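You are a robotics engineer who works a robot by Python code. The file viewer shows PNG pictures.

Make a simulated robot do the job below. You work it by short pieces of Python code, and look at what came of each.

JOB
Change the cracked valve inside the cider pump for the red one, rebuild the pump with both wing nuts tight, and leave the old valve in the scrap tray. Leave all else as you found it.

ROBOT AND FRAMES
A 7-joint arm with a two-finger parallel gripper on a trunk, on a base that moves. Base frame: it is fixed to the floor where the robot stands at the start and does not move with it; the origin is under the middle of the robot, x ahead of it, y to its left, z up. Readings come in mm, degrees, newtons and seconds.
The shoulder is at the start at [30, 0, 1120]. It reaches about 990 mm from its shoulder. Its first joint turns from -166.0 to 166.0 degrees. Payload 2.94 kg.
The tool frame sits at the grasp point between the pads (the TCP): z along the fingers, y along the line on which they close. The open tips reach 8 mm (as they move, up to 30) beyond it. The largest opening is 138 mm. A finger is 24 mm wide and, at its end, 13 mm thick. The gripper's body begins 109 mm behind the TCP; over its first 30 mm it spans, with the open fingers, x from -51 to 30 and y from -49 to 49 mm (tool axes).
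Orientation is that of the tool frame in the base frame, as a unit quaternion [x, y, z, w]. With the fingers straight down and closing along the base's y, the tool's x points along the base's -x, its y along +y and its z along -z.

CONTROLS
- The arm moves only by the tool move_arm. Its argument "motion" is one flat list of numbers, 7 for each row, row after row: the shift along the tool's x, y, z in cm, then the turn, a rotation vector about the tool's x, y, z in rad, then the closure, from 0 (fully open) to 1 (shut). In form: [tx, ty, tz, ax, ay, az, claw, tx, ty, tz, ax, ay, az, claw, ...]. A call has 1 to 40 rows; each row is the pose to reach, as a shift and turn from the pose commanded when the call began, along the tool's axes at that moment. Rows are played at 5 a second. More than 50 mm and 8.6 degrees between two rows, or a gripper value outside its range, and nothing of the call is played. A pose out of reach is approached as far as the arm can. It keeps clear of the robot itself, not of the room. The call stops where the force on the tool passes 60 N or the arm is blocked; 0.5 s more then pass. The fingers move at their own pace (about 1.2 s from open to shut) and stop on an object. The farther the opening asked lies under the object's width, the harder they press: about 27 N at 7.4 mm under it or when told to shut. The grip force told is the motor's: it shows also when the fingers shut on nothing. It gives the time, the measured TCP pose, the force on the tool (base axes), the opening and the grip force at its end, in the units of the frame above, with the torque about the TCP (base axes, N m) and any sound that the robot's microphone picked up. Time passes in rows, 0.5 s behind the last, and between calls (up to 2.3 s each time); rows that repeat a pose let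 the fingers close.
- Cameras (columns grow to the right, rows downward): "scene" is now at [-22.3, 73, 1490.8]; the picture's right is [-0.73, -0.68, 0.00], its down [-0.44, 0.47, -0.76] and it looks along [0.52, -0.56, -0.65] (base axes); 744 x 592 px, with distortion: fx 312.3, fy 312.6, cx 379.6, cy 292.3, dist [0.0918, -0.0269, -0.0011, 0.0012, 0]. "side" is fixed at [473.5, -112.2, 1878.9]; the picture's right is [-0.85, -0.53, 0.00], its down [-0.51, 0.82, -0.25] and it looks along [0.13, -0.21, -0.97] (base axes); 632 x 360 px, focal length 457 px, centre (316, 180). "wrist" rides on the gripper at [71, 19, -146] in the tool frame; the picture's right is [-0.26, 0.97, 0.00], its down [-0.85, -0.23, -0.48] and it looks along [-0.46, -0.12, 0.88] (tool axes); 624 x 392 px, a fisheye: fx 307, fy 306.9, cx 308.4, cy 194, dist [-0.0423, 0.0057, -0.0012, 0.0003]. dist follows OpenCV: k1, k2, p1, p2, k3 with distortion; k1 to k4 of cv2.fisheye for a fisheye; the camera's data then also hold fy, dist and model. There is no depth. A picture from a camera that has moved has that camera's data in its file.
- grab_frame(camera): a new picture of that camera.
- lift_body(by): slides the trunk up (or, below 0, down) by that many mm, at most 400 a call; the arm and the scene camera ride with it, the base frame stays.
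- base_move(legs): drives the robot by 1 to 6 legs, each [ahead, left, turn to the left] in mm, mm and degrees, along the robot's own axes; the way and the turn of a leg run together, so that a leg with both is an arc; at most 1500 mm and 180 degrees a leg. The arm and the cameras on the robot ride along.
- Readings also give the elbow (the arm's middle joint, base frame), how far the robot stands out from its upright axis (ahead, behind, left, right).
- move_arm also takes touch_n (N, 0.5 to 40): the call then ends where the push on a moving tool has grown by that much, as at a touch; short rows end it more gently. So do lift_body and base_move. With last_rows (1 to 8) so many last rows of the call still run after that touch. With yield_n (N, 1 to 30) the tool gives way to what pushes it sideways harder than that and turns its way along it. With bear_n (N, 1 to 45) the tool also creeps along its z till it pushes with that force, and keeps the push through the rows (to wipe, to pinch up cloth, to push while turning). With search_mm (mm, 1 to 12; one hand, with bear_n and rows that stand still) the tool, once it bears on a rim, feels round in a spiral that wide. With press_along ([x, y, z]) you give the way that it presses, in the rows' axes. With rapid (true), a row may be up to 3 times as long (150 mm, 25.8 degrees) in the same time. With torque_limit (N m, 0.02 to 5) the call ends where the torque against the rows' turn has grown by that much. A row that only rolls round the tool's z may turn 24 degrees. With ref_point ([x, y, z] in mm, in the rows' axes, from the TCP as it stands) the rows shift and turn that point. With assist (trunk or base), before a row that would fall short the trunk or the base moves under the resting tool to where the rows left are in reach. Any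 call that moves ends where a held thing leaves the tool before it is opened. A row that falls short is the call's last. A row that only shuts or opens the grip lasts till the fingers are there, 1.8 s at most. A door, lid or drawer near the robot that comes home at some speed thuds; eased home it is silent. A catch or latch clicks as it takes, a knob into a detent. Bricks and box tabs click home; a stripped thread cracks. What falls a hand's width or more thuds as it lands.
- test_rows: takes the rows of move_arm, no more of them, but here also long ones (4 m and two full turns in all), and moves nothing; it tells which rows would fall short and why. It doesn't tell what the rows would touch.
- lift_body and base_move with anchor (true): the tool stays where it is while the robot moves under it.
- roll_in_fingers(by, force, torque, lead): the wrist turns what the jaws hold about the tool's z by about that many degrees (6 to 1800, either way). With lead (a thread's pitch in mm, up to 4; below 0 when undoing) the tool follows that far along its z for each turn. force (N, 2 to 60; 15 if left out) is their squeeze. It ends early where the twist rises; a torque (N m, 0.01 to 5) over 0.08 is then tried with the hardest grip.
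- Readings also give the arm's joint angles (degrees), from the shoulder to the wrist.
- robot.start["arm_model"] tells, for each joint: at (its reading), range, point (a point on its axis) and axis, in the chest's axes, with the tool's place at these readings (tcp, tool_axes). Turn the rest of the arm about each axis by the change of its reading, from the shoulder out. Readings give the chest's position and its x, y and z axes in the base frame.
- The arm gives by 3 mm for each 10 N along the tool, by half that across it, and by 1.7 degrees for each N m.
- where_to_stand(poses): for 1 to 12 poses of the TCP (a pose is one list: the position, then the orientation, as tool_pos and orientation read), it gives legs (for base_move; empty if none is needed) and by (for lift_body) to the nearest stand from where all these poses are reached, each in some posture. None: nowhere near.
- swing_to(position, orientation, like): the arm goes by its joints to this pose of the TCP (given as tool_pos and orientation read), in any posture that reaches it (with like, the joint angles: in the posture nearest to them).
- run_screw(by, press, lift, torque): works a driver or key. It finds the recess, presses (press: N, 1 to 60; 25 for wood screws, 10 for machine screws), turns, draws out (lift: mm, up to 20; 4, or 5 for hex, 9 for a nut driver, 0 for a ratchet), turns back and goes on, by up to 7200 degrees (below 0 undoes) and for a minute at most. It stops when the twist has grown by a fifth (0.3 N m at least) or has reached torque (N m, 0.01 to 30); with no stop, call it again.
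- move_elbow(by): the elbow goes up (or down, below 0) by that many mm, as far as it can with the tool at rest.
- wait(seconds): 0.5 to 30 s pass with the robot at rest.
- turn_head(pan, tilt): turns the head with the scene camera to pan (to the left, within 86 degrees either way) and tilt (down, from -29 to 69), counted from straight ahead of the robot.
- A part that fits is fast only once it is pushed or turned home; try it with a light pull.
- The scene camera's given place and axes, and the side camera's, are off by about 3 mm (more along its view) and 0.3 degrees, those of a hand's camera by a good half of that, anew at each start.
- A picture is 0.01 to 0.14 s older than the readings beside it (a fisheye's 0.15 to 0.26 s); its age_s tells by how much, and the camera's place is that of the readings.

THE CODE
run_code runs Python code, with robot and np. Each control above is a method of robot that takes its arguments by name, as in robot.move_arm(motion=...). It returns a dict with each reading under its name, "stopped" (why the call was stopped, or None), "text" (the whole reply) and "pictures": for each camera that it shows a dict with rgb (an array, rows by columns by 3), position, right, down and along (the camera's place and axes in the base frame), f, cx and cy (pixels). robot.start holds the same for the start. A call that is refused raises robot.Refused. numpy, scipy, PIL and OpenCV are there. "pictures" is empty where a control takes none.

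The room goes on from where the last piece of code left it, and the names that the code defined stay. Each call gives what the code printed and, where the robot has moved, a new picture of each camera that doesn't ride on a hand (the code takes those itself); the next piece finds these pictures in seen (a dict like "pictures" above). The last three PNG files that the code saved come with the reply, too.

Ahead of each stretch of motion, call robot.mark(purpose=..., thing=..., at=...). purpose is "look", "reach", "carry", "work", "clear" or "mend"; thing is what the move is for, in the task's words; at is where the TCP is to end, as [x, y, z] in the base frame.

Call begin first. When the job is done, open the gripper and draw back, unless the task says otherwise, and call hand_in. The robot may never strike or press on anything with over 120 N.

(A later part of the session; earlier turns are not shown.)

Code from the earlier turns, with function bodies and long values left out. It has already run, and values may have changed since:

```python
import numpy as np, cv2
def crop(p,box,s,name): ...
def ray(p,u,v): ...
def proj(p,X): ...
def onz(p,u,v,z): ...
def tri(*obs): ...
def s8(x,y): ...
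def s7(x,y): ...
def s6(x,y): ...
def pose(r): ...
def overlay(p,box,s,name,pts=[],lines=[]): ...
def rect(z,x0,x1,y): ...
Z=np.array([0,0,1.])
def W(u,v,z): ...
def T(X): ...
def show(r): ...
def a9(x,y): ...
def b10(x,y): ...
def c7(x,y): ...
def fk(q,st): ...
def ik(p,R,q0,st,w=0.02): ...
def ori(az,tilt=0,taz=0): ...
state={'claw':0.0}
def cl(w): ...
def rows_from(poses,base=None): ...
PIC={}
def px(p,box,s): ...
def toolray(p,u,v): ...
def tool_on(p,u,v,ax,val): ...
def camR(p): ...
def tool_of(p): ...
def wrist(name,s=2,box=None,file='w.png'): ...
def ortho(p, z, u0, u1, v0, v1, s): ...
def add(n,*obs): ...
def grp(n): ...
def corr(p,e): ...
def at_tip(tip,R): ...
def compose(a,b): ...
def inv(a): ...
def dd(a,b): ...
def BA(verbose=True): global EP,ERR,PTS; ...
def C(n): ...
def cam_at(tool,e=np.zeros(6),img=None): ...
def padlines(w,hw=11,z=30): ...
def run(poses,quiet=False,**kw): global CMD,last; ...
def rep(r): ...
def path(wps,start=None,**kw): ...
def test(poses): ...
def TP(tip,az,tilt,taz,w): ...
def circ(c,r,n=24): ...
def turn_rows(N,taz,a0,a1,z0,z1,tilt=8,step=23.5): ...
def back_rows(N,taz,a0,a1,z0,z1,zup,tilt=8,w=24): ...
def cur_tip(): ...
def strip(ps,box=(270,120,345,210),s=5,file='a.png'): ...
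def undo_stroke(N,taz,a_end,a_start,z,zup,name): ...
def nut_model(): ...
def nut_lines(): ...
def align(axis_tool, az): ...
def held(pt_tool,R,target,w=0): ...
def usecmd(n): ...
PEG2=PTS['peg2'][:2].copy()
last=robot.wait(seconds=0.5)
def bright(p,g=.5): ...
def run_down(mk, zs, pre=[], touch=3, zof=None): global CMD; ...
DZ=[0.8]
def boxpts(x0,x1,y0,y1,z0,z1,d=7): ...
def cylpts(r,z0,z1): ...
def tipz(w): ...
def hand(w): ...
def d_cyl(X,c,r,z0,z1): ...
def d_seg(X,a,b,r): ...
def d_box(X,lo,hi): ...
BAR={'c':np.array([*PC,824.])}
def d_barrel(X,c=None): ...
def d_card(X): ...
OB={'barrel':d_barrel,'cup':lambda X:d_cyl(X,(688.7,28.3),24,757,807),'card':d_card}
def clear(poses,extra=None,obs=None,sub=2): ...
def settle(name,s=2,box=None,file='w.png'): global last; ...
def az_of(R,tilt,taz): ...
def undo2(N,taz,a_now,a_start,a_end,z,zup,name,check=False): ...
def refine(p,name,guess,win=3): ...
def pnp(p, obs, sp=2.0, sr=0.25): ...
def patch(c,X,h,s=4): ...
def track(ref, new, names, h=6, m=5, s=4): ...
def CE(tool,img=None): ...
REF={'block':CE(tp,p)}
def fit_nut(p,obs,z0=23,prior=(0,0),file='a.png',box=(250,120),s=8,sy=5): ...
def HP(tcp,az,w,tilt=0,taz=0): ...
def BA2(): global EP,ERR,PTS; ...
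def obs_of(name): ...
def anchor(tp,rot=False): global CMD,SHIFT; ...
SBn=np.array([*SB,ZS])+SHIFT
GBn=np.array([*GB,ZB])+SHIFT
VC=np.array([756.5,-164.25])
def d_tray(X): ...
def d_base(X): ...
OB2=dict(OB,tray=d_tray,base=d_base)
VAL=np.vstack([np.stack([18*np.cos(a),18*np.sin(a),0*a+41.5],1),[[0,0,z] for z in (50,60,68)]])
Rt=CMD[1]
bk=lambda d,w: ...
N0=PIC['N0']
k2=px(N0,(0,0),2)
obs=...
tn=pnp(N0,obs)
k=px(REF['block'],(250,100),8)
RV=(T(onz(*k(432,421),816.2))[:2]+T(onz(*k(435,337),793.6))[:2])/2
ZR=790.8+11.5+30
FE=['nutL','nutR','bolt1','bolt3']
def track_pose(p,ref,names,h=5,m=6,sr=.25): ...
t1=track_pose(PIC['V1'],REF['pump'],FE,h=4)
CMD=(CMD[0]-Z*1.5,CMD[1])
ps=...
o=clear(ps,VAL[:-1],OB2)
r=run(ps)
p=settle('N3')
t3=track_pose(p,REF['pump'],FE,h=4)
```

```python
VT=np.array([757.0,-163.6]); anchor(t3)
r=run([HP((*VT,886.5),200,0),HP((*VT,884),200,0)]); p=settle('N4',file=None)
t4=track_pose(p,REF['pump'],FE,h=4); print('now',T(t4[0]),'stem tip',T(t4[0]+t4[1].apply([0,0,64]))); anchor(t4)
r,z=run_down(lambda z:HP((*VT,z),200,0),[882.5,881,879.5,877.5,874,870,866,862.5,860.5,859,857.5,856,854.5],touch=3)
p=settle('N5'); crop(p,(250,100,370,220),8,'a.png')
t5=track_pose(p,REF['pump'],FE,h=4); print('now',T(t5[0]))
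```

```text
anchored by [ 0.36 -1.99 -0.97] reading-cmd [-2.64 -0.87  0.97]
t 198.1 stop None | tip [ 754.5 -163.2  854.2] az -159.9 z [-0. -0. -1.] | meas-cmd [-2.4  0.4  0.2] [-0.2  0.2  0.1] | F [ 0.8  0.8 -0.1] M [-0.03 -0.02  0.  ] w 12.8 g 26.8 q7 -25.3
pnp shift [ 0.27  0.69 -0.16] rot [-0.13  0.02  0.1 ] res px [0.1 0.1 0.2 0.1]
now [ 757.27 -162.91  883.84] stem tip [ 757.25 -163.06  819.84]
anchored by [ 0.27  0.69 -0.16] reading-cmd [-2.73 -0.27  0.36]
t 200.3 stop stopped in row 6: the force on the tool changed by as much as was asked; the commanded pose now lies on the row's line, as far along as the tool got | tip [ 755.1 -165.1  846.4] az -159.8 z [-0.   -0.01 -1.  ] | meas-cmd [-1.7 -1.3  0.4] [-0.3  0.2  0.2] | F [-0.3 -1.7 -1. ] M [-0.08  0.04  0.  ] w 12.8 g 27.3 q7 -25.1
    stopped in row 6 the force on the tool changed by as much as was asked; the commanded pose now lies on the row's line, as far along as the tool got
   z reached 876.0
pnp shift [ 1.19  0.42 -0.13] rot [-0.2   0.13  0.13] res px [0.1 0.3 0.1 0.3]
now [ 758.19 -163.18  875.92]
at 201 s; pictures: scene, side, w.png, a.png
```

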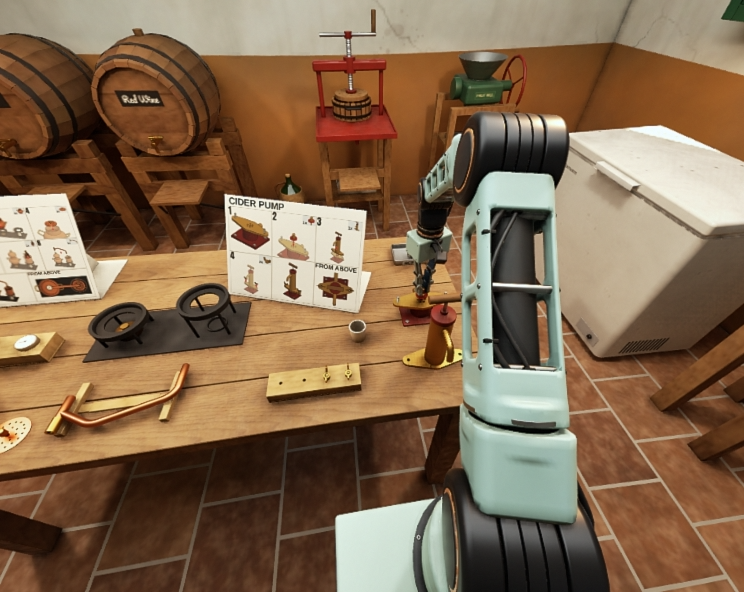

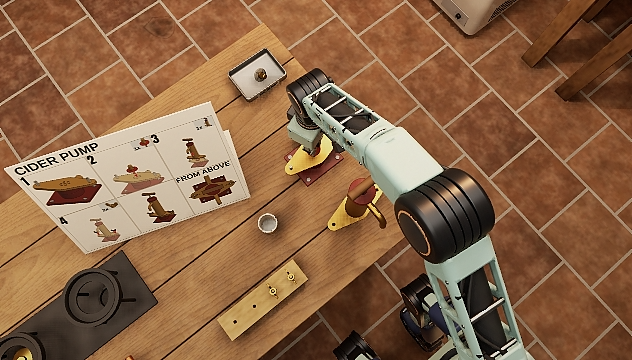

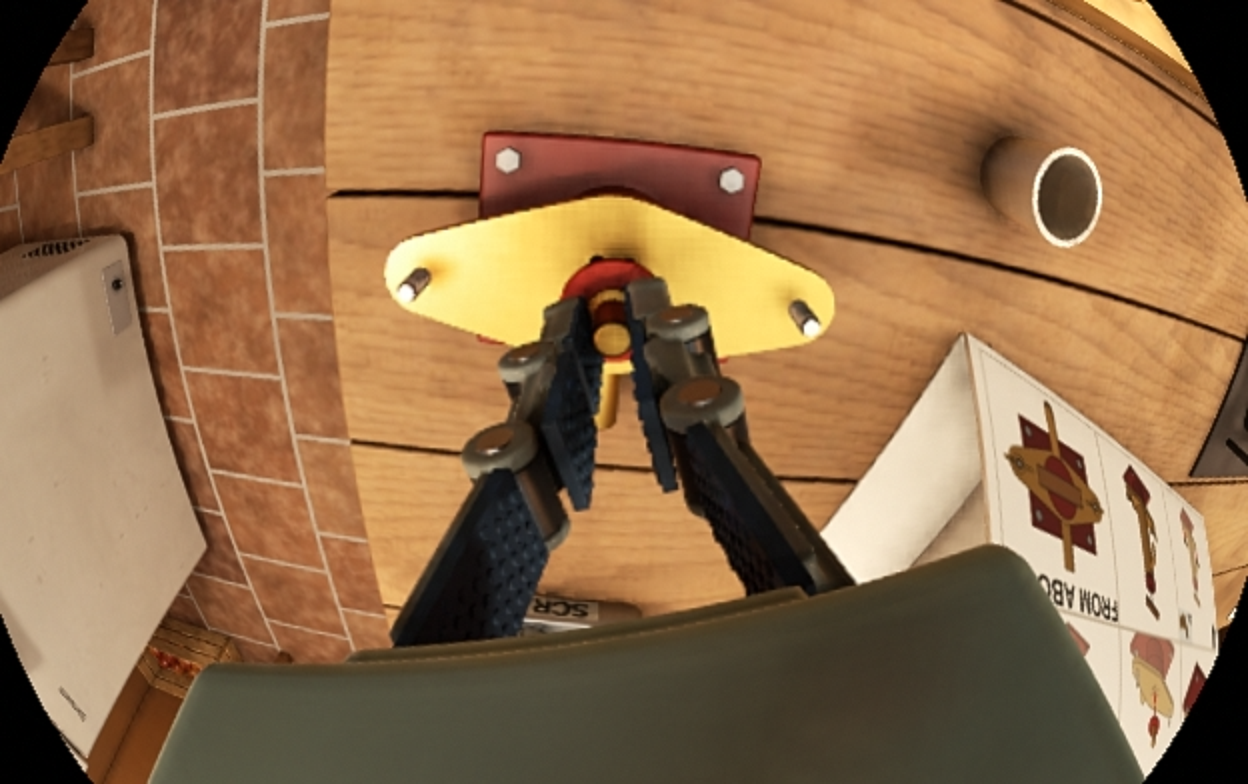

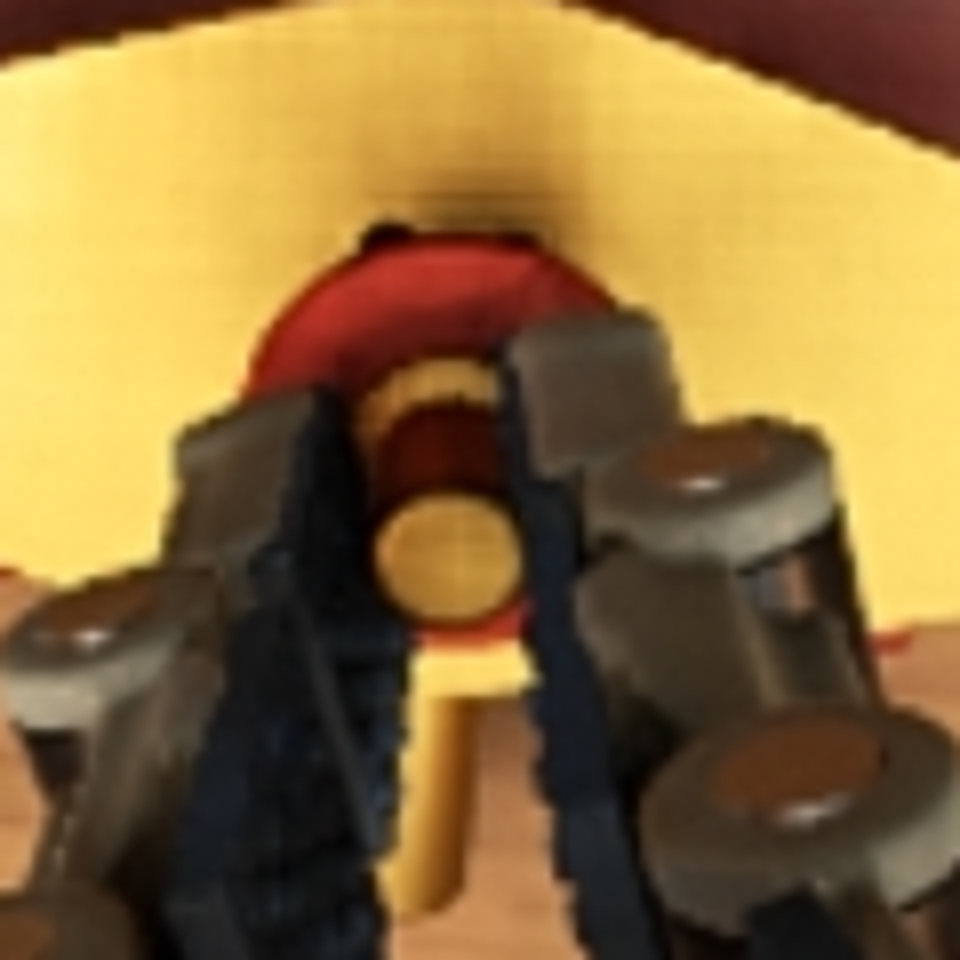

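```python
anchor(t5); VT=np.array([756.8,-163.9])
r,z=run_down(lambda z:HP((*VT,z),200,0),[876,875,873.5,871,868,865,862.5,860.5,859,857.5,856,854.5],touch=4)
p=settle('N6',file=None); crop(p,(250,100,370,220),8,'a.png')
t6=track_pose(p,REF['pump'],FE,h=4); print('now',T(t6[0]))
```

```text
anchored by [ 1.19  0.42 -0.13] reading-cmd [-2.93 -1.76  0.48]
t 203.9 stop stopped in row 12: the force on the tool changed by as much as was asked; the commanded pose now lies on the row's line, as far along as the tool got | tip [ 754.5 -164.7  826.6] az -159.8 z [ 0.01 -0.   -1.  ] | meas-cmd [-2.5 -0.7  0.5] [-0.1 -0.3  0.2] | F [ 0.3 -0.2  0.3] M [-0.03  0.01 -0.01] w 12.8 g 27.0 q7 -25.4
    stopped in row 12 the force on the tool changed by as much as was asked; the commanded pose now lies on the row's line, as far along as the tool got
   z reached 856.1
pnp shift [0.52 0.06 1.04] rot [-0.22 -0.21  0.06] res px [0.3 0.1 0.3 0.1]
now [ 757.32 -163.84  857.16]
at 204 s; pictures: scene, side, a.png
```

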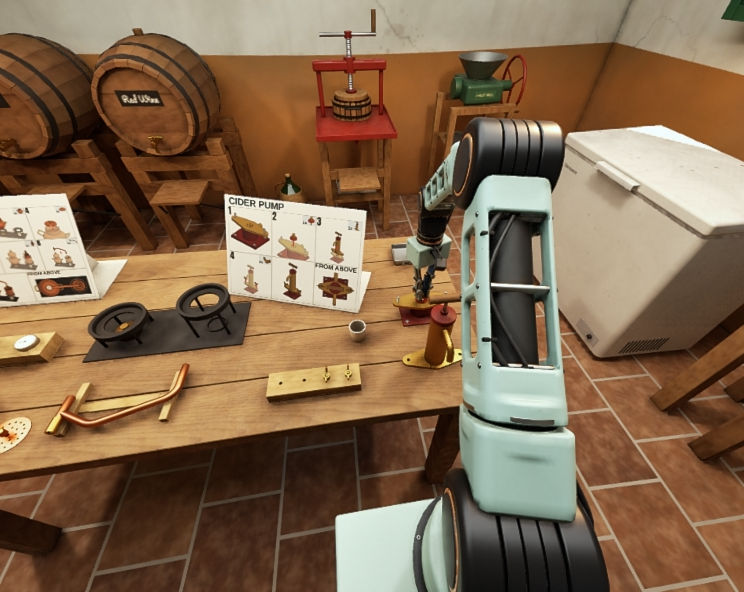

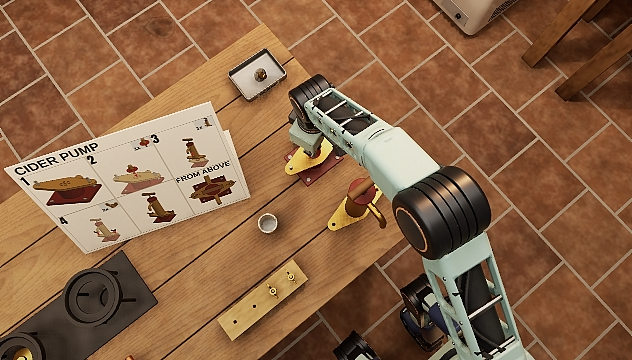

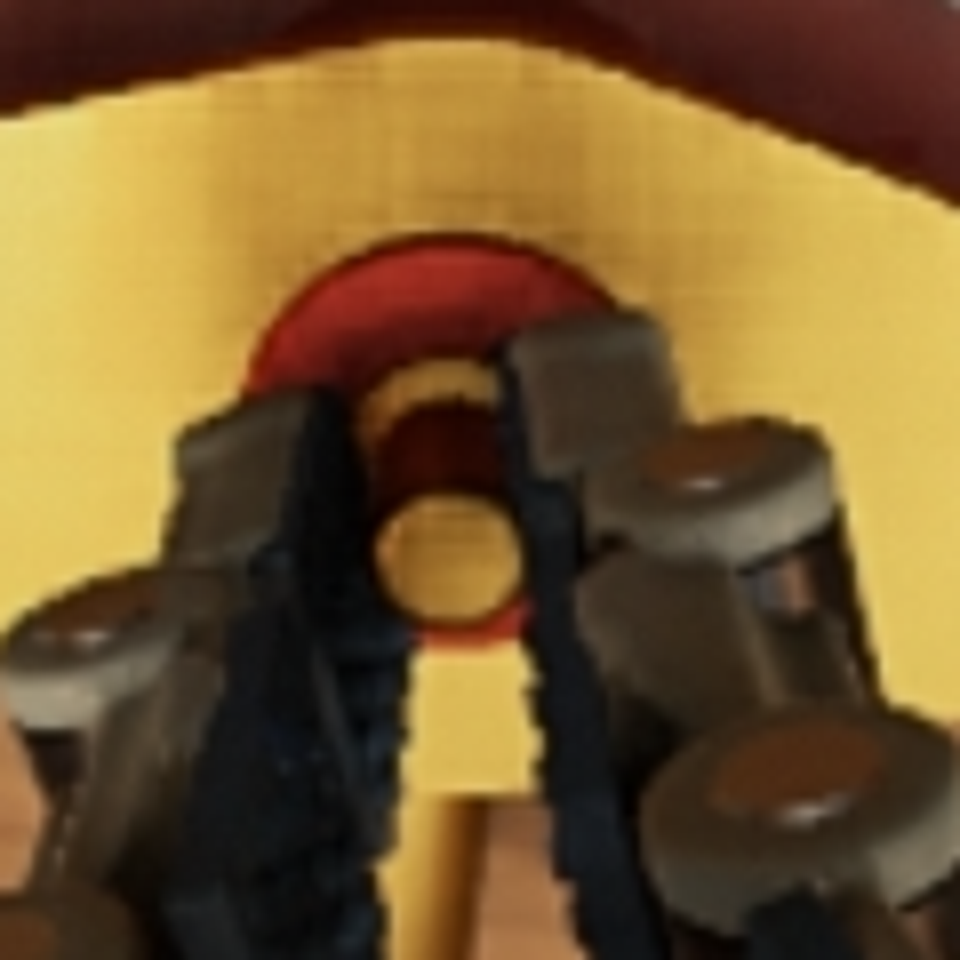

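```python
anchor(t6)
robot.mark(purpose='clear',thing='red valve',at=(CMD[0]+Z*32).tolist())
r=run([(CMD[0],CMD[1],cl(28)),(CMD[0]+Z*12,CMD[1],cl(28)),(CMD[0]+Z*34,CMD[1],cl(30))])
p=wrist('N7',file=None); crop(p,(220,80,400,220),5,'a.png')
ps=path([HP((745,-166,970),215,40),HP((680,-166,1055),245,62),HP((602,-166,1060),268,76),HP((SBn[0],SBn[1],1020),270,76),HP(SBn+[0,0,1.5],270,76)],vmax=36)
o=clear(ps,obs=OB2); assert o['barrel'][0]>8
robot.mark(purpose='reach',thing='pump barrel',at=W(*SBn).tolist())
r=run(ps); p=settle('B4')
strip([PIC['B3'],p],(240,20,370,220),4,'b.png')
```

```text
anchored by [0.52 0.06 1.04] reading-cmd [-2.86 -0.65 -0.46]
t 206.1 stop None | tip [ 754.2 -163.4  859.6] az -159.9 z [ 0.    0.01 -1.  ] | meas-cmd [-3.2  0.3 -1.6] [ 0.3 -0.1  0.1] | F [-0.7  0.4  0.5] M [-0.02 -0.01 -0.04] w 29.5 g 0.0 q7 -25.6
clearance {'barrel': (10.0, 13, [0.0, 38.0, 20.0]), 'cup': (164.5, 1, [-6.0, 29.0, 30.0]), 'card': (150.4, 1, [-51.0, 18.0, -118.0]), 'tray': (218.7, 1, [-12.0, -29.0, 30.0]), 'base': (50.4, 1, [-12.0, 29.0, 30.0])}
t 209.2 stop None | tip [ 586.8 -166.6  924.3] az -89.8 z [-0.  0. -1.] | meas-cmd [-4.4 -0.4  2.8] [0.1 0.1 0.2] | F [-0.9 -0.8 -0.1] M [ 0.02 -0.03  0.01] w 76.7 g 0.1 q7 -94.6
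at 210 s; pictures: scene, side, a.png, w.png, b.png
```

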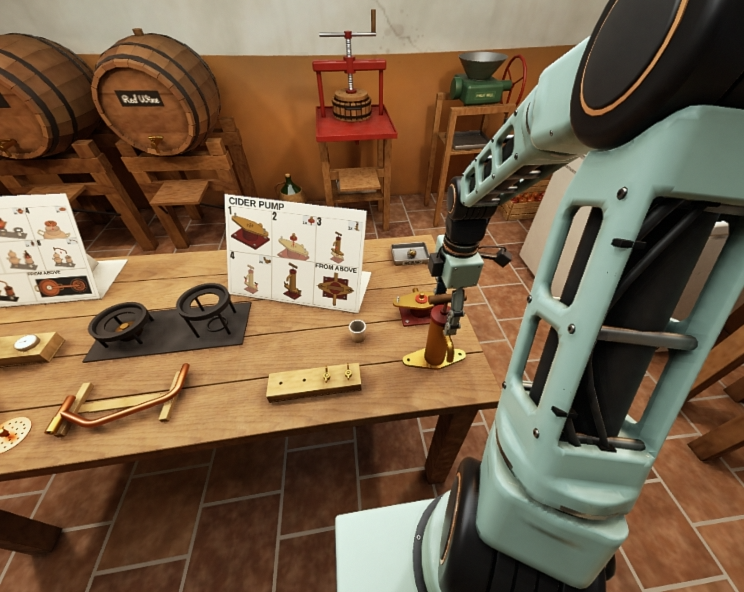

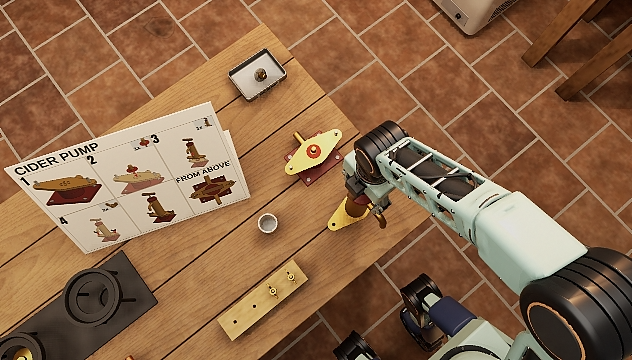

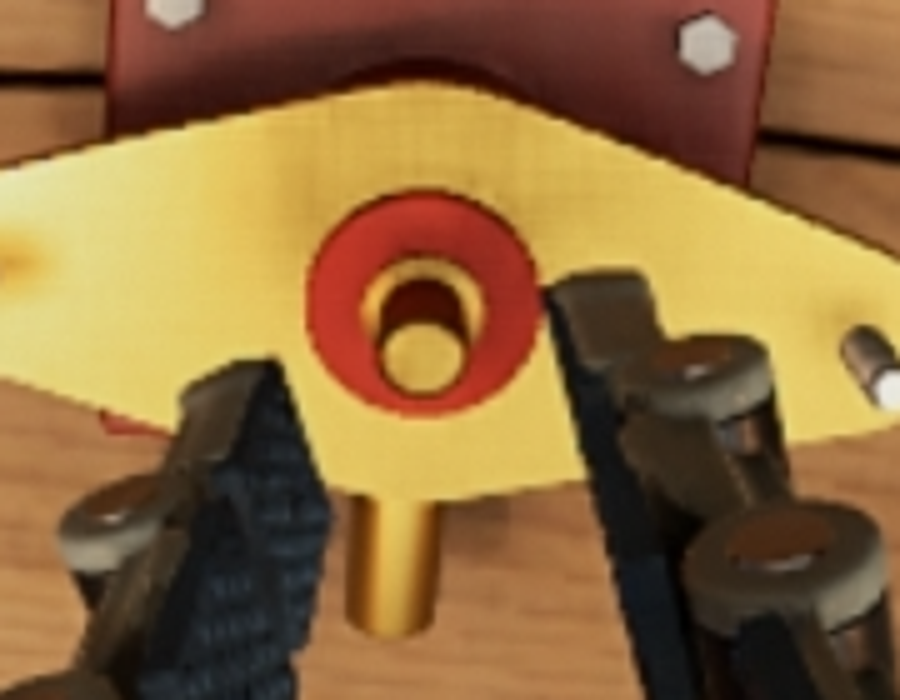

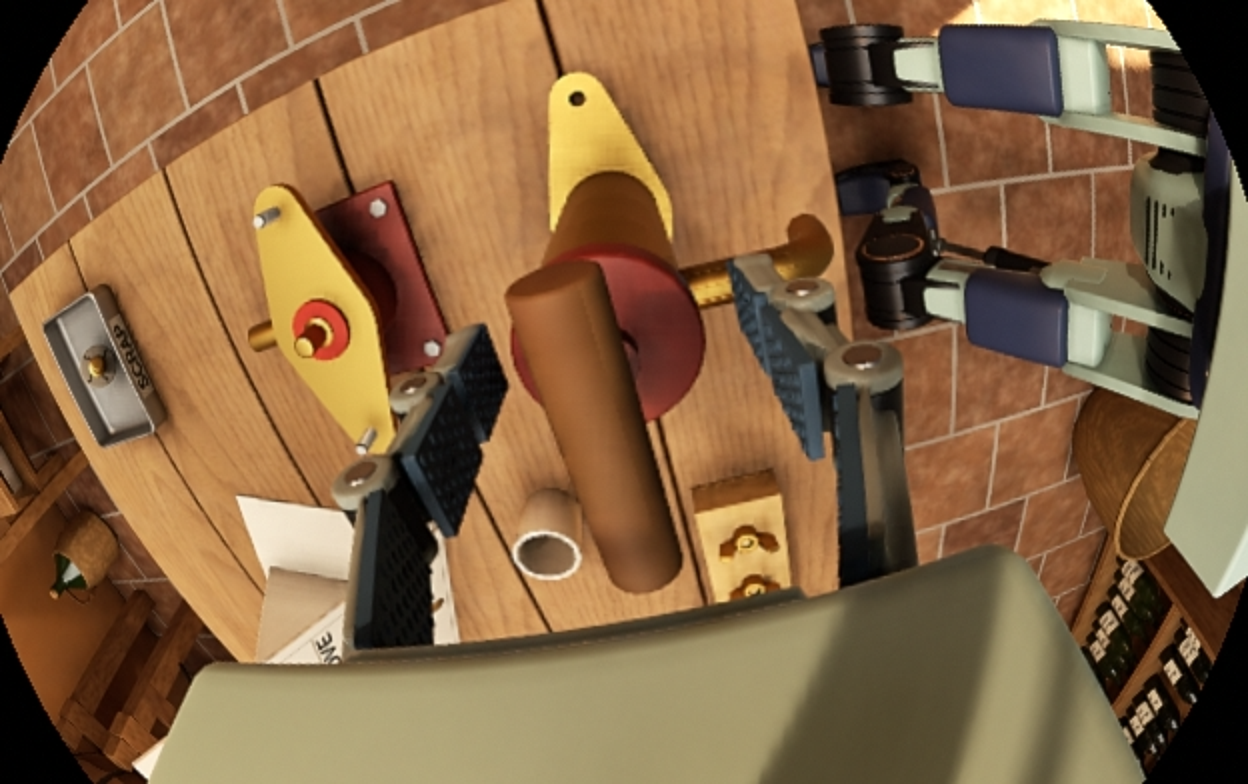

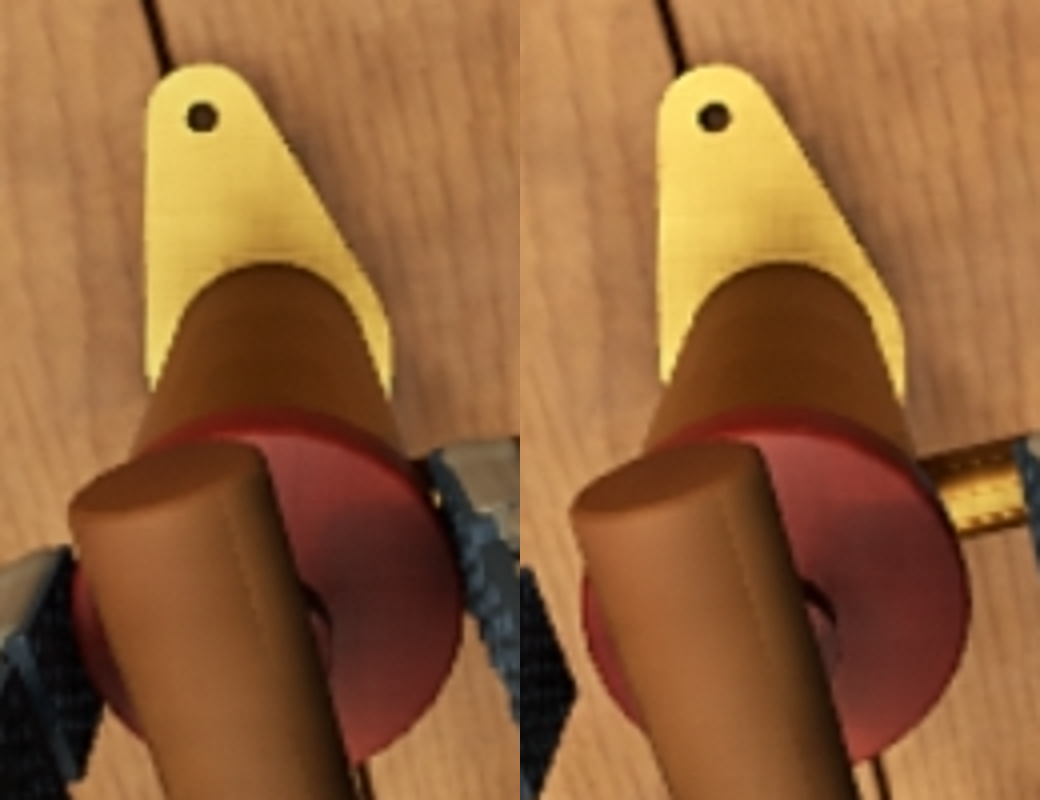

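```python
G2=cur=T(CMD[0])+[1.7,-0.1,-0.5]
r=run([HP(G2,270,68),HP(G2,270,60),HP(G2,270,0),HP(G2,270,0),HP(G2,270,0)])
assert 52<r['gripper_width']<59
pB5=wrist('B5',file=None); pB5['cmd']=CMD
robot.mark(purpose='carry',thing='pump barrel',at=W(*GBn).tolist())
GT=GBn+[1.5,0,0]
ps=[HP(G2+[0,0,dz],270,0) for dz in(3,9)]
ps+=path([HP((600,-166,1010),270,0),HP((650,-166,1055),270,0),HP((720,-166,1060),270,0),HP((GT[0],GT[1],1052),270,0)],vmax=26,start=ps[-1])
print(np.array([T(x[0]) for x in ps]))
r=run(ps); p=settle('B6')
strip([PIC['B1'],PIC['B2'],p],(250,20,360,140),5,'a.png')
```

```text
t 211.2 stop None | tip [ 589.6 -167.1  923.3] az -89.8 z [-0.  0. -1.] | meas-cmd [-3.3 -0.8  2.3] [0.1 0.1 0.2] | F [-1.  -0.9  1.9] M [ 0.01 -0.01 -0.05] w 57.8 g 26.3 q7 -94.4
    mean force [-0.07, 0.18, -0.06]
[[ 592.96 -166.35  953.96]
 [ 592.96 -166.35  959.96]
 [ 593.52 -166.22  973.81]
 [ 596.6  -166.05  995.87]
 [ 603.7  -166.   1018.62]
 [ 622.43 -166.   1040.53]
 [ 646.47 -166.   1054.25]
 [ 670.85 -166.   1057.55]
 [ 698.14 -166.   1059.48]
 [ 725.03 -166.   1059.81]
 [ 746.42 -165.97 1055.67]
 [ 758.66 -165.95 1052.  ]]
t 214.7 stop None | tip [ 757.4 -167.4 1022.1] az -89.8 z [-0.  0. -1.] | meas-cmd [-1.2 -1.5  0.1] [0.1 0.1 0.2] | F [  0.   -0.4 -11. ] M [-0.01 -0.01 -0.02] w 57.8 g 26.3 q7 -91.8
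at 215 s; pictures: scene, side, w.png, a.png
```

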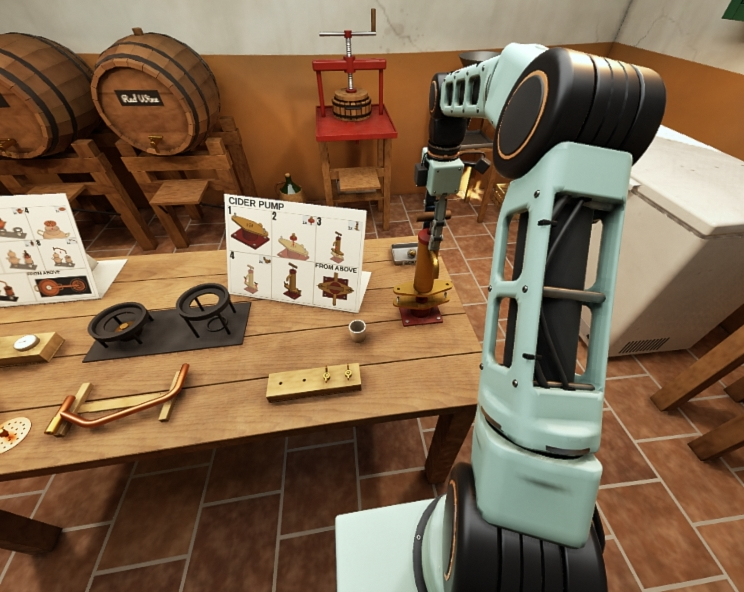

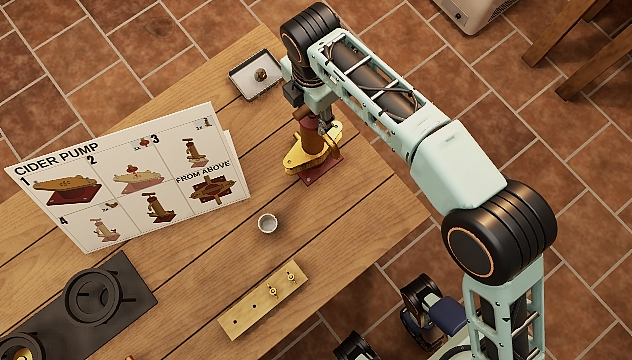

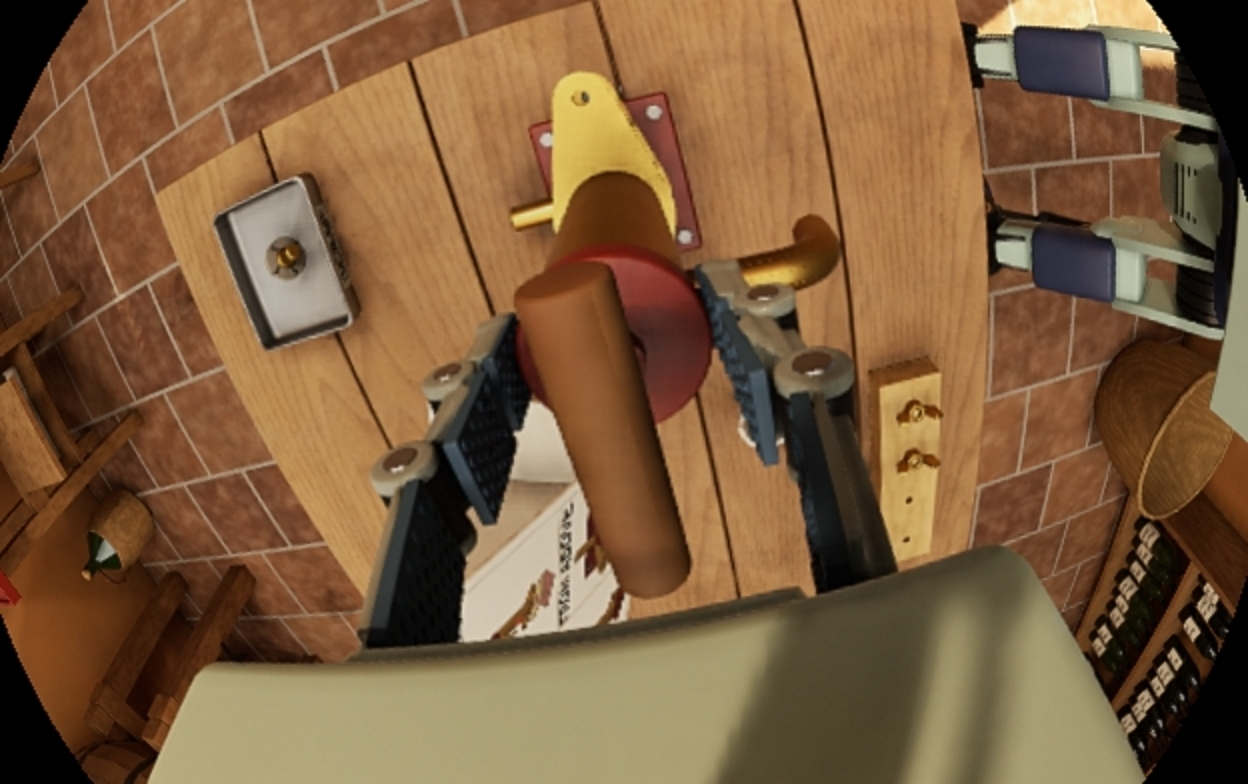

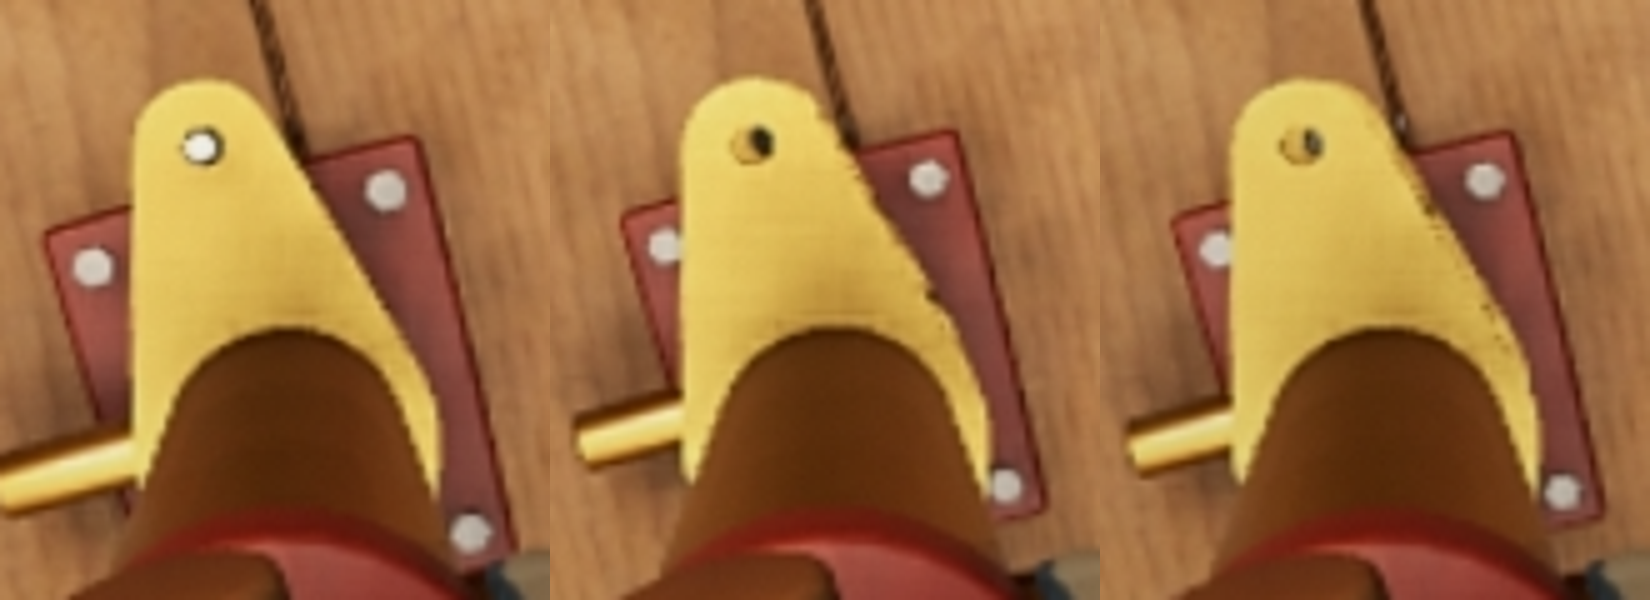

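```python
B1=PIC['B1']; B1['cmd']=(W(*GBn),ori(270)); k5=px(B1,(250,20),5)
tb1=pnp(B1,[('bolt3',k5(385,190)),('bolt4',k5(93,268)),('bolt1',k5(469,534)),('nutR',k5(200,147))],sp=3,sr=.2); RB=CE(tb1,B1)
FB=['bolt3','bolt4','bolt1','c1','c2',np.array([736.,-300,761]),np.array([870.,-300,761]),np.array([598.,-300,761])]
def bar_err(p):
    tb=track_pose(p,RB,FB,h=5.5,m=5,sr=.3)
    # the barrel's holes, carried by the hand, against the studs
    out=[]
    for n in('nutR','nutL'):
        h=tb1[1].inv().apply(W(*PTS[n][:2],818)-tb1[0]); out.append(T(tb[0]+tb[1].apply(h))-[*PTS[n][:2],818])
    print('hole - stud: right',out[0],'left',out[1]); return tb,np.array(out)
_=bar_err(PIC['B2']|{'cmd':(W(*GBn)+Z*47,ori(270))})
tb,e=bar_err(p)
```

```text
pnp shift [-0.73  1.41  1.79] rot [-0.02  0.11  0.11] res px [0.2 0.2 0.4 0.3]
lost [ 736. -300.  761.] 0.7
lost [ 598. -300.  761.] 1.0
pnp shift [-0.1   1.68  1.93] rot [0.09 0.04 0.07] res px [0.1 0.2 0.3 0.1 0.2 0.1]
hole - stud: right [ 0.84  0.66 46.99] left [ 0.95  0.66 47.27]
lost [ 736. -300.  761.] 0.83
lost [ 598. -300.  761.] 1.0
pnp shift [-0.34  1.17 -0.66] rot [ 0.07  0.03 -0.02] res px [0.  0.2 0.1 0.2 0.3 0. ]
hole - stud: right [ 2.03  0.09 40.76] left [ 2.34  0.09 41.  ]
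at 215 s; pictures: none, as the robot has not moved
```

```python
g=T(CMD[0])-[*e.mean(0)[:2],0]
r=run([HP(g+[.6,0,-7],270,0),HP(g+[0,0,-14],270,0),HP(g+[0,0,-19.5],270,0)])
p=settle('B7',file=None); tb,e=bar_err(p)
strip([PIC['B1'],p],(270,30,330,80),10,'a.png'); crop(robot.grab_frame(camera='scene')['pictures']['scene'],(385,270,460,325),12,'b.png')
```

```text
t 216.3 stop None | tip [ 751.7 -167.2 1003.2] az -89.8 z [-0. -0. -1.] | meas-cmd [-4.7 -1.2  0.7] [-0.   0.2  0.2] | F [ -0.3  -0.4 -12.1] M [-0.04 -0.04 -0.01] w 57.8 g 25.8 q7 -91.5
lost [ 736. -300.  761.] 0.99
lost [ 598. -300.  761.] 1.0
pnp shift [-2.04  1.07 -0.95] rot [ 0.03  0.08 -0.01] res px [0.1 0.1 0.2 0.2 0.2 0. ]
hole - stud: right [-2.03 -0.25 21.03] left [-1.74 -0.26 21.16]
at 217 s; pictures: scene, side, a.png, b.png
```

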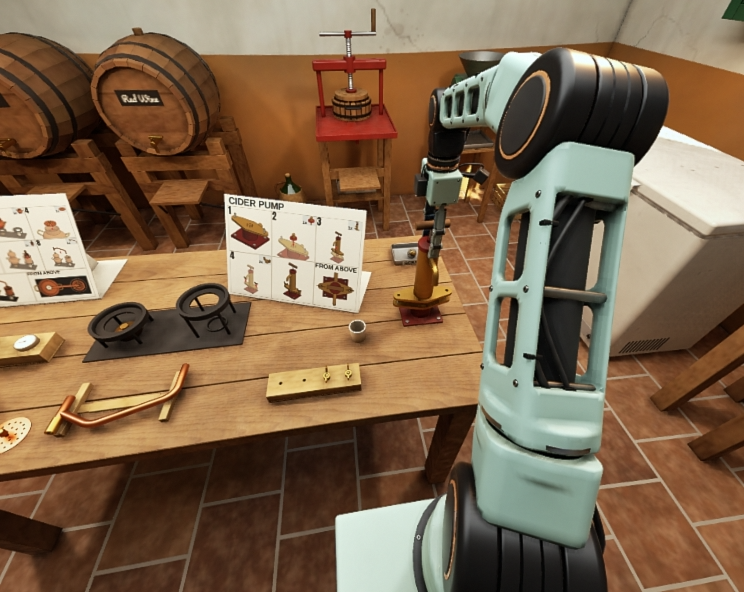

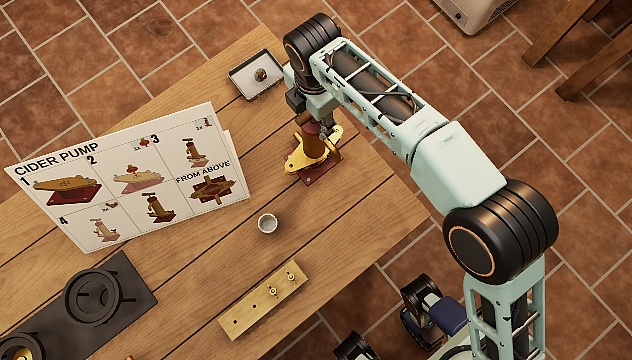

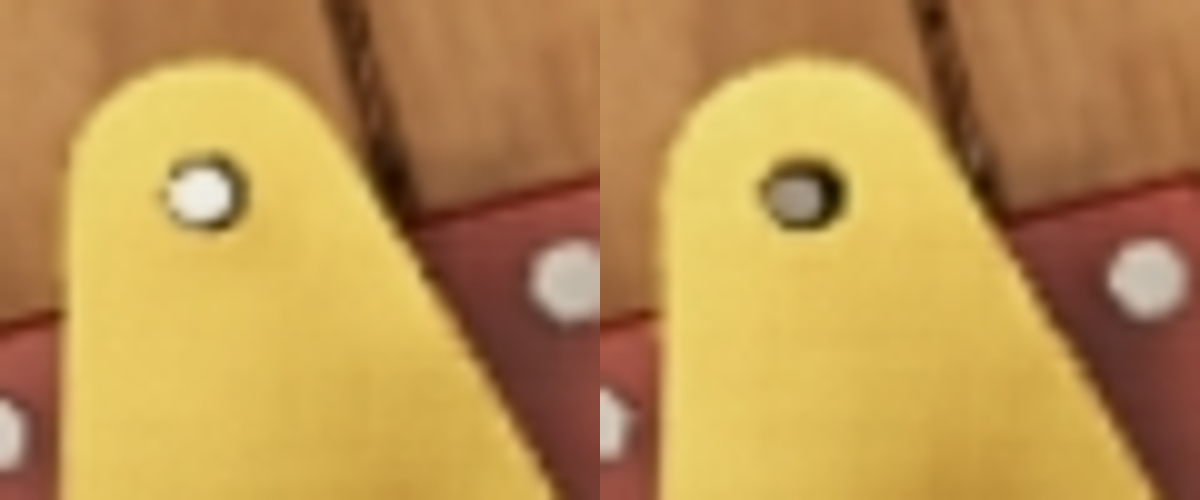

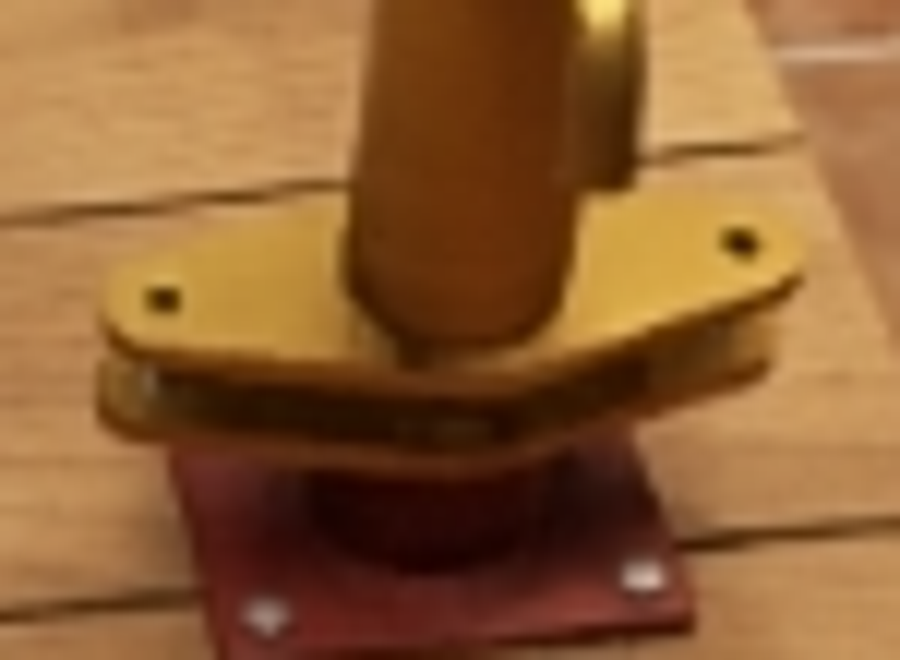

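```python
g=T(CMD[0])+[1.5,0.2,0]; DZ[0]=dd(pose(last),CMD)[0][2]
r,z=run_down(lambda z:HP((g[0],g[1],z),270,0),g[2]-np.array([.7,2,3.5,5,7,10,13,16,18,19.5,21,22.5,24,25.5,27]),touch=8)
print('went down',g[2]-z)
p=settle('B8',file=None); tb,e=bar_err(p); print(last['mean force'])
strip([PIC['B1'],p],(270,30,330,80),10,'a.png'); crop(robot.grab_frame(camera='scene')['pictures']['scene'],(385,270,460,325),12,'b.png')
```

```text
t 220.5 stop stopped in row 15: the force on the tool changed by as much as was asked; the commanded pose now lies on the row's line, as far along as the tool got | tip [ 754.8 -167.   980. ] az -89.8 z [-0. -0. -1.] | meas-cmd [-3.1 -1.1 -1.3] [-0.   0.2  0.2] | F [-0.9  0.5 -9.7] M [-0.02  0.02 -0.02] w 57.8 g 26.4 q7 -91.2
    stopped in row 15 the force on the tool changed by as much as was asked; the commanded pose now lies on the row's line, as far along as the tool got
   z reached 1011.3
went down 21.200000000000045
lost [ 598. -300.  761.] 1.0
pnp shift [-1.81  1.23 -0.93] rot [0.06 0.14 0.02] res px [0.1 0.1 0.  0.1 0.1 0.1 0.1]
hole - stud: right [-0.46  0.22 -0.19] left [-0.24  0.22  0.02]
[-0.66, 0.6, -9.97]
at 221 s; pictures: scene, side, a.png, b.png
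```

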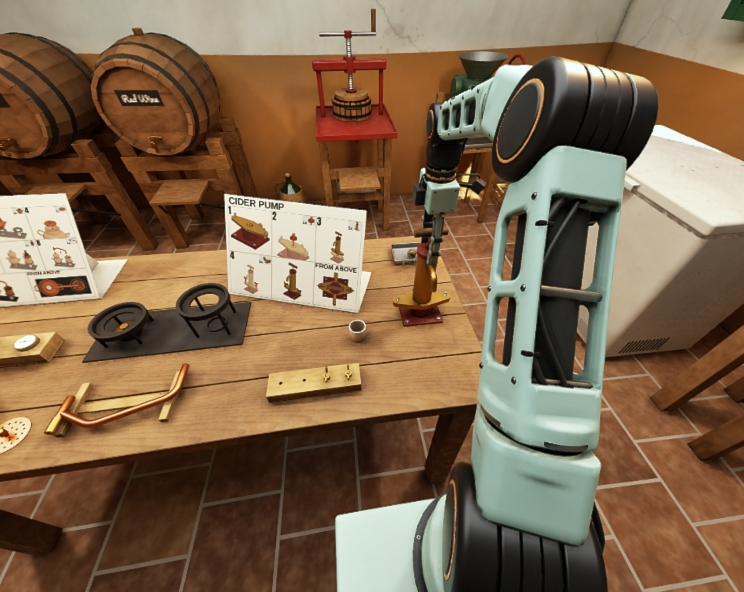

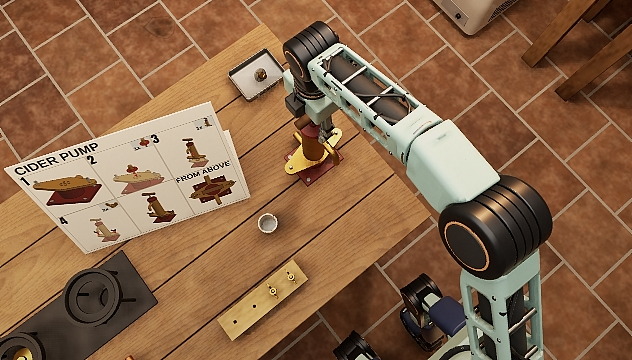

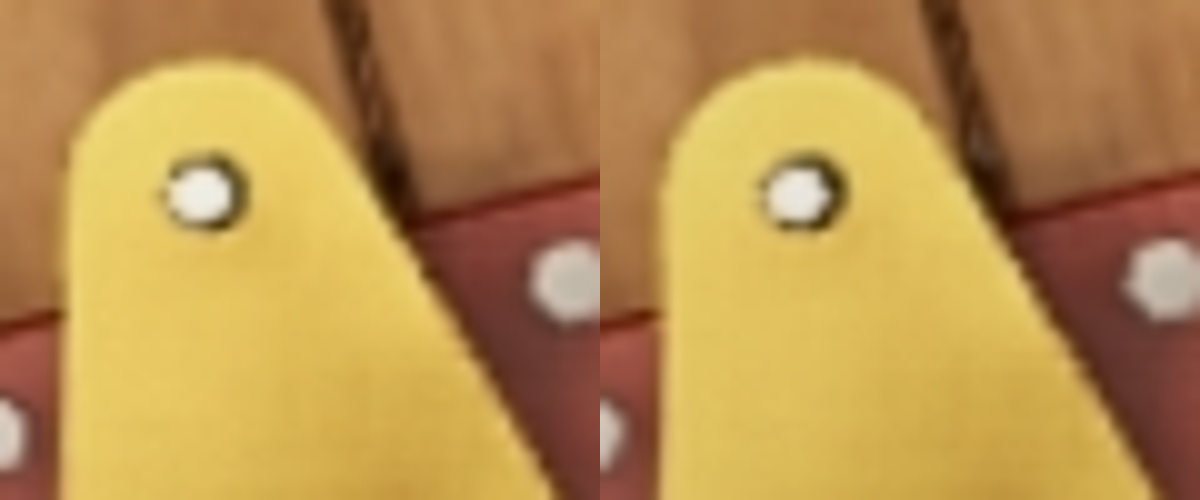

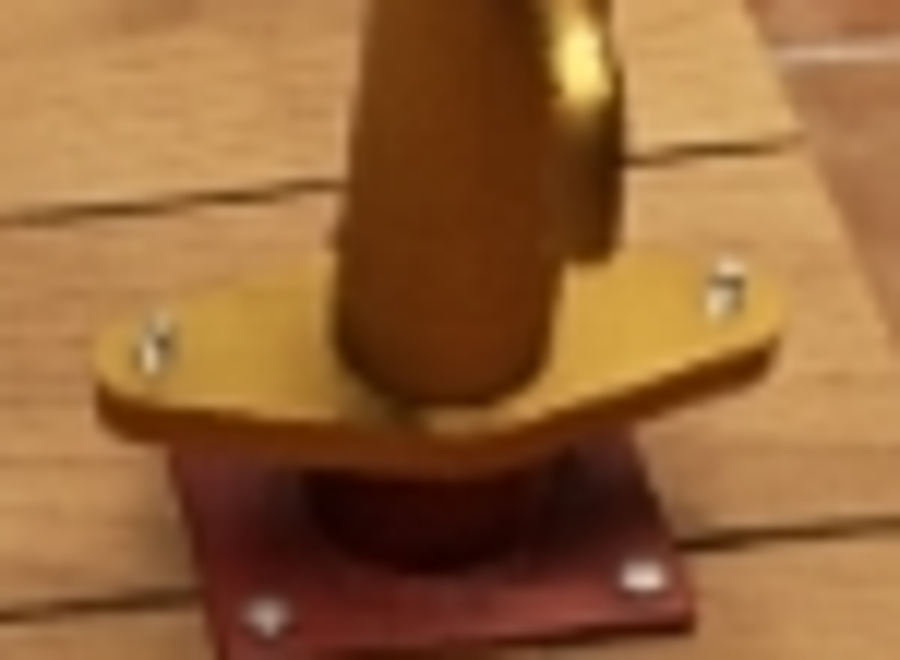

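```python
anchor(tb)
PC=np.array([756.4,-164.35]); BAR['c']=np.array([*PC,826.]); SL=PTS['nutL'][:2].copy(); SR=PTS['nutR'][:2].copy()
def cl_at(ps_):
    P,R_,c=ps_; X=T(P+R_.apply(hand(max(138*(1-c),16)))); return round(float(min(d_barrel(X).min(),d_card(X).min())))
for N,o in((SL,90),(SR,270)):
  for th_ in(10,14,18,22):
    print(o,th_,[(a,cl_at(TP((*N,835),o+a,th_,o+a,16))) for a in range(-80,81,20)])
q=np.array(last['joint angles'],float)
for N,azs in((SL,(150,90,50,30)),(SR,(330,310,270,210))):
  for a in azs:
    P,R_,c=TP((*N,835),a,18,a,0); print(a,robot.test_rows(motion=rows_from([(P,R_,1)],CMD))['text'][:150])
```

```text
anchored by [-1.81  1.23 -0.93] reading-cmd [-1.13 -2.43 -0.27]
90 10 [(-80, -1), (-60, 8), (-40, 11), (-20, 14), (0, 16), (20, 14), (40, 11), (60, 8), (80, -2)]
90 14 [(-80, 4), (-60, 15), (-40, 11), (-20, 24), (0, 28), (20, 24), (40, 20), (60, 15), (80, 4)]
90 18 [(-80, 11), (-60, 5), (-40, 3), (-20, 29), (0, 34), (20, 29), (40, 23), (60, 17), (80, 11)]
90 22 [(-80, 14), (-60, 1), (-40, 1), (-20, 30), (0, 34), (20, 30), (40, 24), (60, 18), (80, 14)]
270 10 [(-80, -1), (-60, 8), (-40, 11), (-20, 14), (0, 16), (20, 14), (40, 11), (60, 8), (80, -2)]
270 14 [(-80, 4), (-60, 15), (-40, 20), (-20, 24), (0, 28), (20, 24), (40, 20), (60, 15), (80, 4)]
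270 18 [(-80, 11), (-60, 17), (-40, 24), (-20, 29), (0, 34), (20, 29), (40, 23), (60, 17), (80, 11)]
270 22 [(-80, 14), (-60, 18), (-40, 24), (-20, 30), (0, 34), (20, 30), (40, 24), (60, 18), (80, 14)]
150 every row is in reach
90 every row is in reach
50 would fall short: row 1 (row 1: joint 7 at its end (1 is at the shoulder); short by 30.0 mm and 25.0 degrees; another posture of the arm reaches the l
30 would fall short: row 1 (row 1: joint 7 at its end (1 is at the shoulder); short by 12.0 mm and 8.0 degrees; another posture of the arm reaches the la
330 every row is in reach
310 every row is in reach
270 every row is in reach
210 every row is in reach
at 221 s; pictures: scene, side
```

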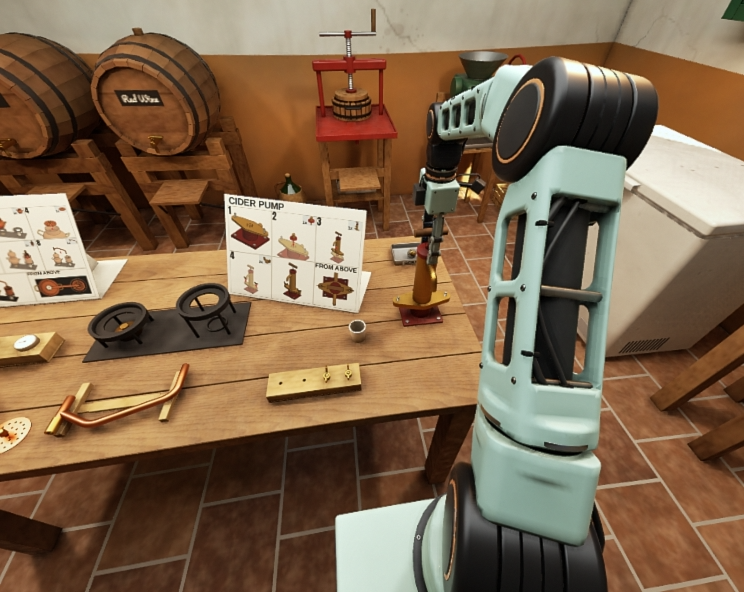

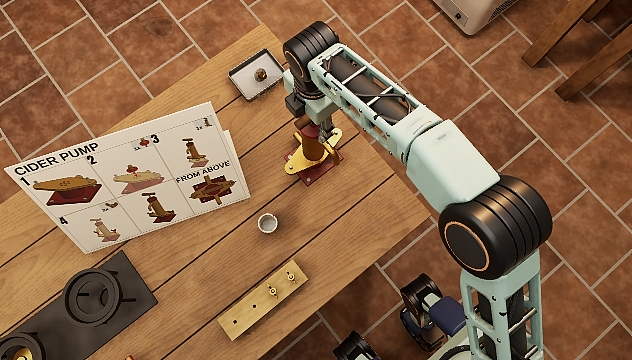

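```python
g=T(CMD[0])
r=run([HP(g-[0,0,2.7],270,0)],quiet=True); print(r['contact_force'])
robot.mark(purpose='clear',thing='pump barrel',at=W(756,-85,1052).tolist())
ps=[HP(g-[0,0,2.7],270,76)]
ps+=path([HP((g[0],-150,1030),270,76),HP((g[0]-1,-85,1052),270,76)],start=ps[0],vmax=34)
state['claw']=cl(76); o=clear(ps,obs=OB); assert o['barrel'][0]>7
r=run(ps)
PEG2=PTS['peg2'][:2].copy();PEG1=PTS['peg1'][:2].copy()
ps=path([HP((695,-15,1025),250,60),HP((600,50,930),205,34,8,180),TP((PEG2[0]+.7,PEG2[1],822),178,13,178,24)],vmax=36)
o=clear(ps,obs=OB); assert min(v[0] for v in o.values())>9
robot.mark(purpose='reach',thing='left wing nut',at=at_tip((*PEG2,794.5),ori(178,13,178)).tolist())
r=run(ps); p=settle('Q0'); overlay(CE(CMD,p),(250,100,370,220),8,'a.png',[W(*PEG2,800.8)],[circ((*PEG2,800.8),8.2)])
```

```text
[-2.6, -0.2, -2.0]
clearance {'barrel': (6.6, 1, [0.0, 44.0, 25.0]), 'cup': (233.5, 4, [-12.0, 51.0, 25.0]), 'card': (111.0, 4, [-14.0, -61.0, 0.0])}
Traceback (most recent call last):
  File "code75", line 7, in <module>
    state['claw']=cl(76); o=clear(ps,obs=OB); assert o['barrel'][0]>7
                                                     ^^^^^^^^^^^^^^^^
AssertionError
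at 221 s; pictures: scene, side
```

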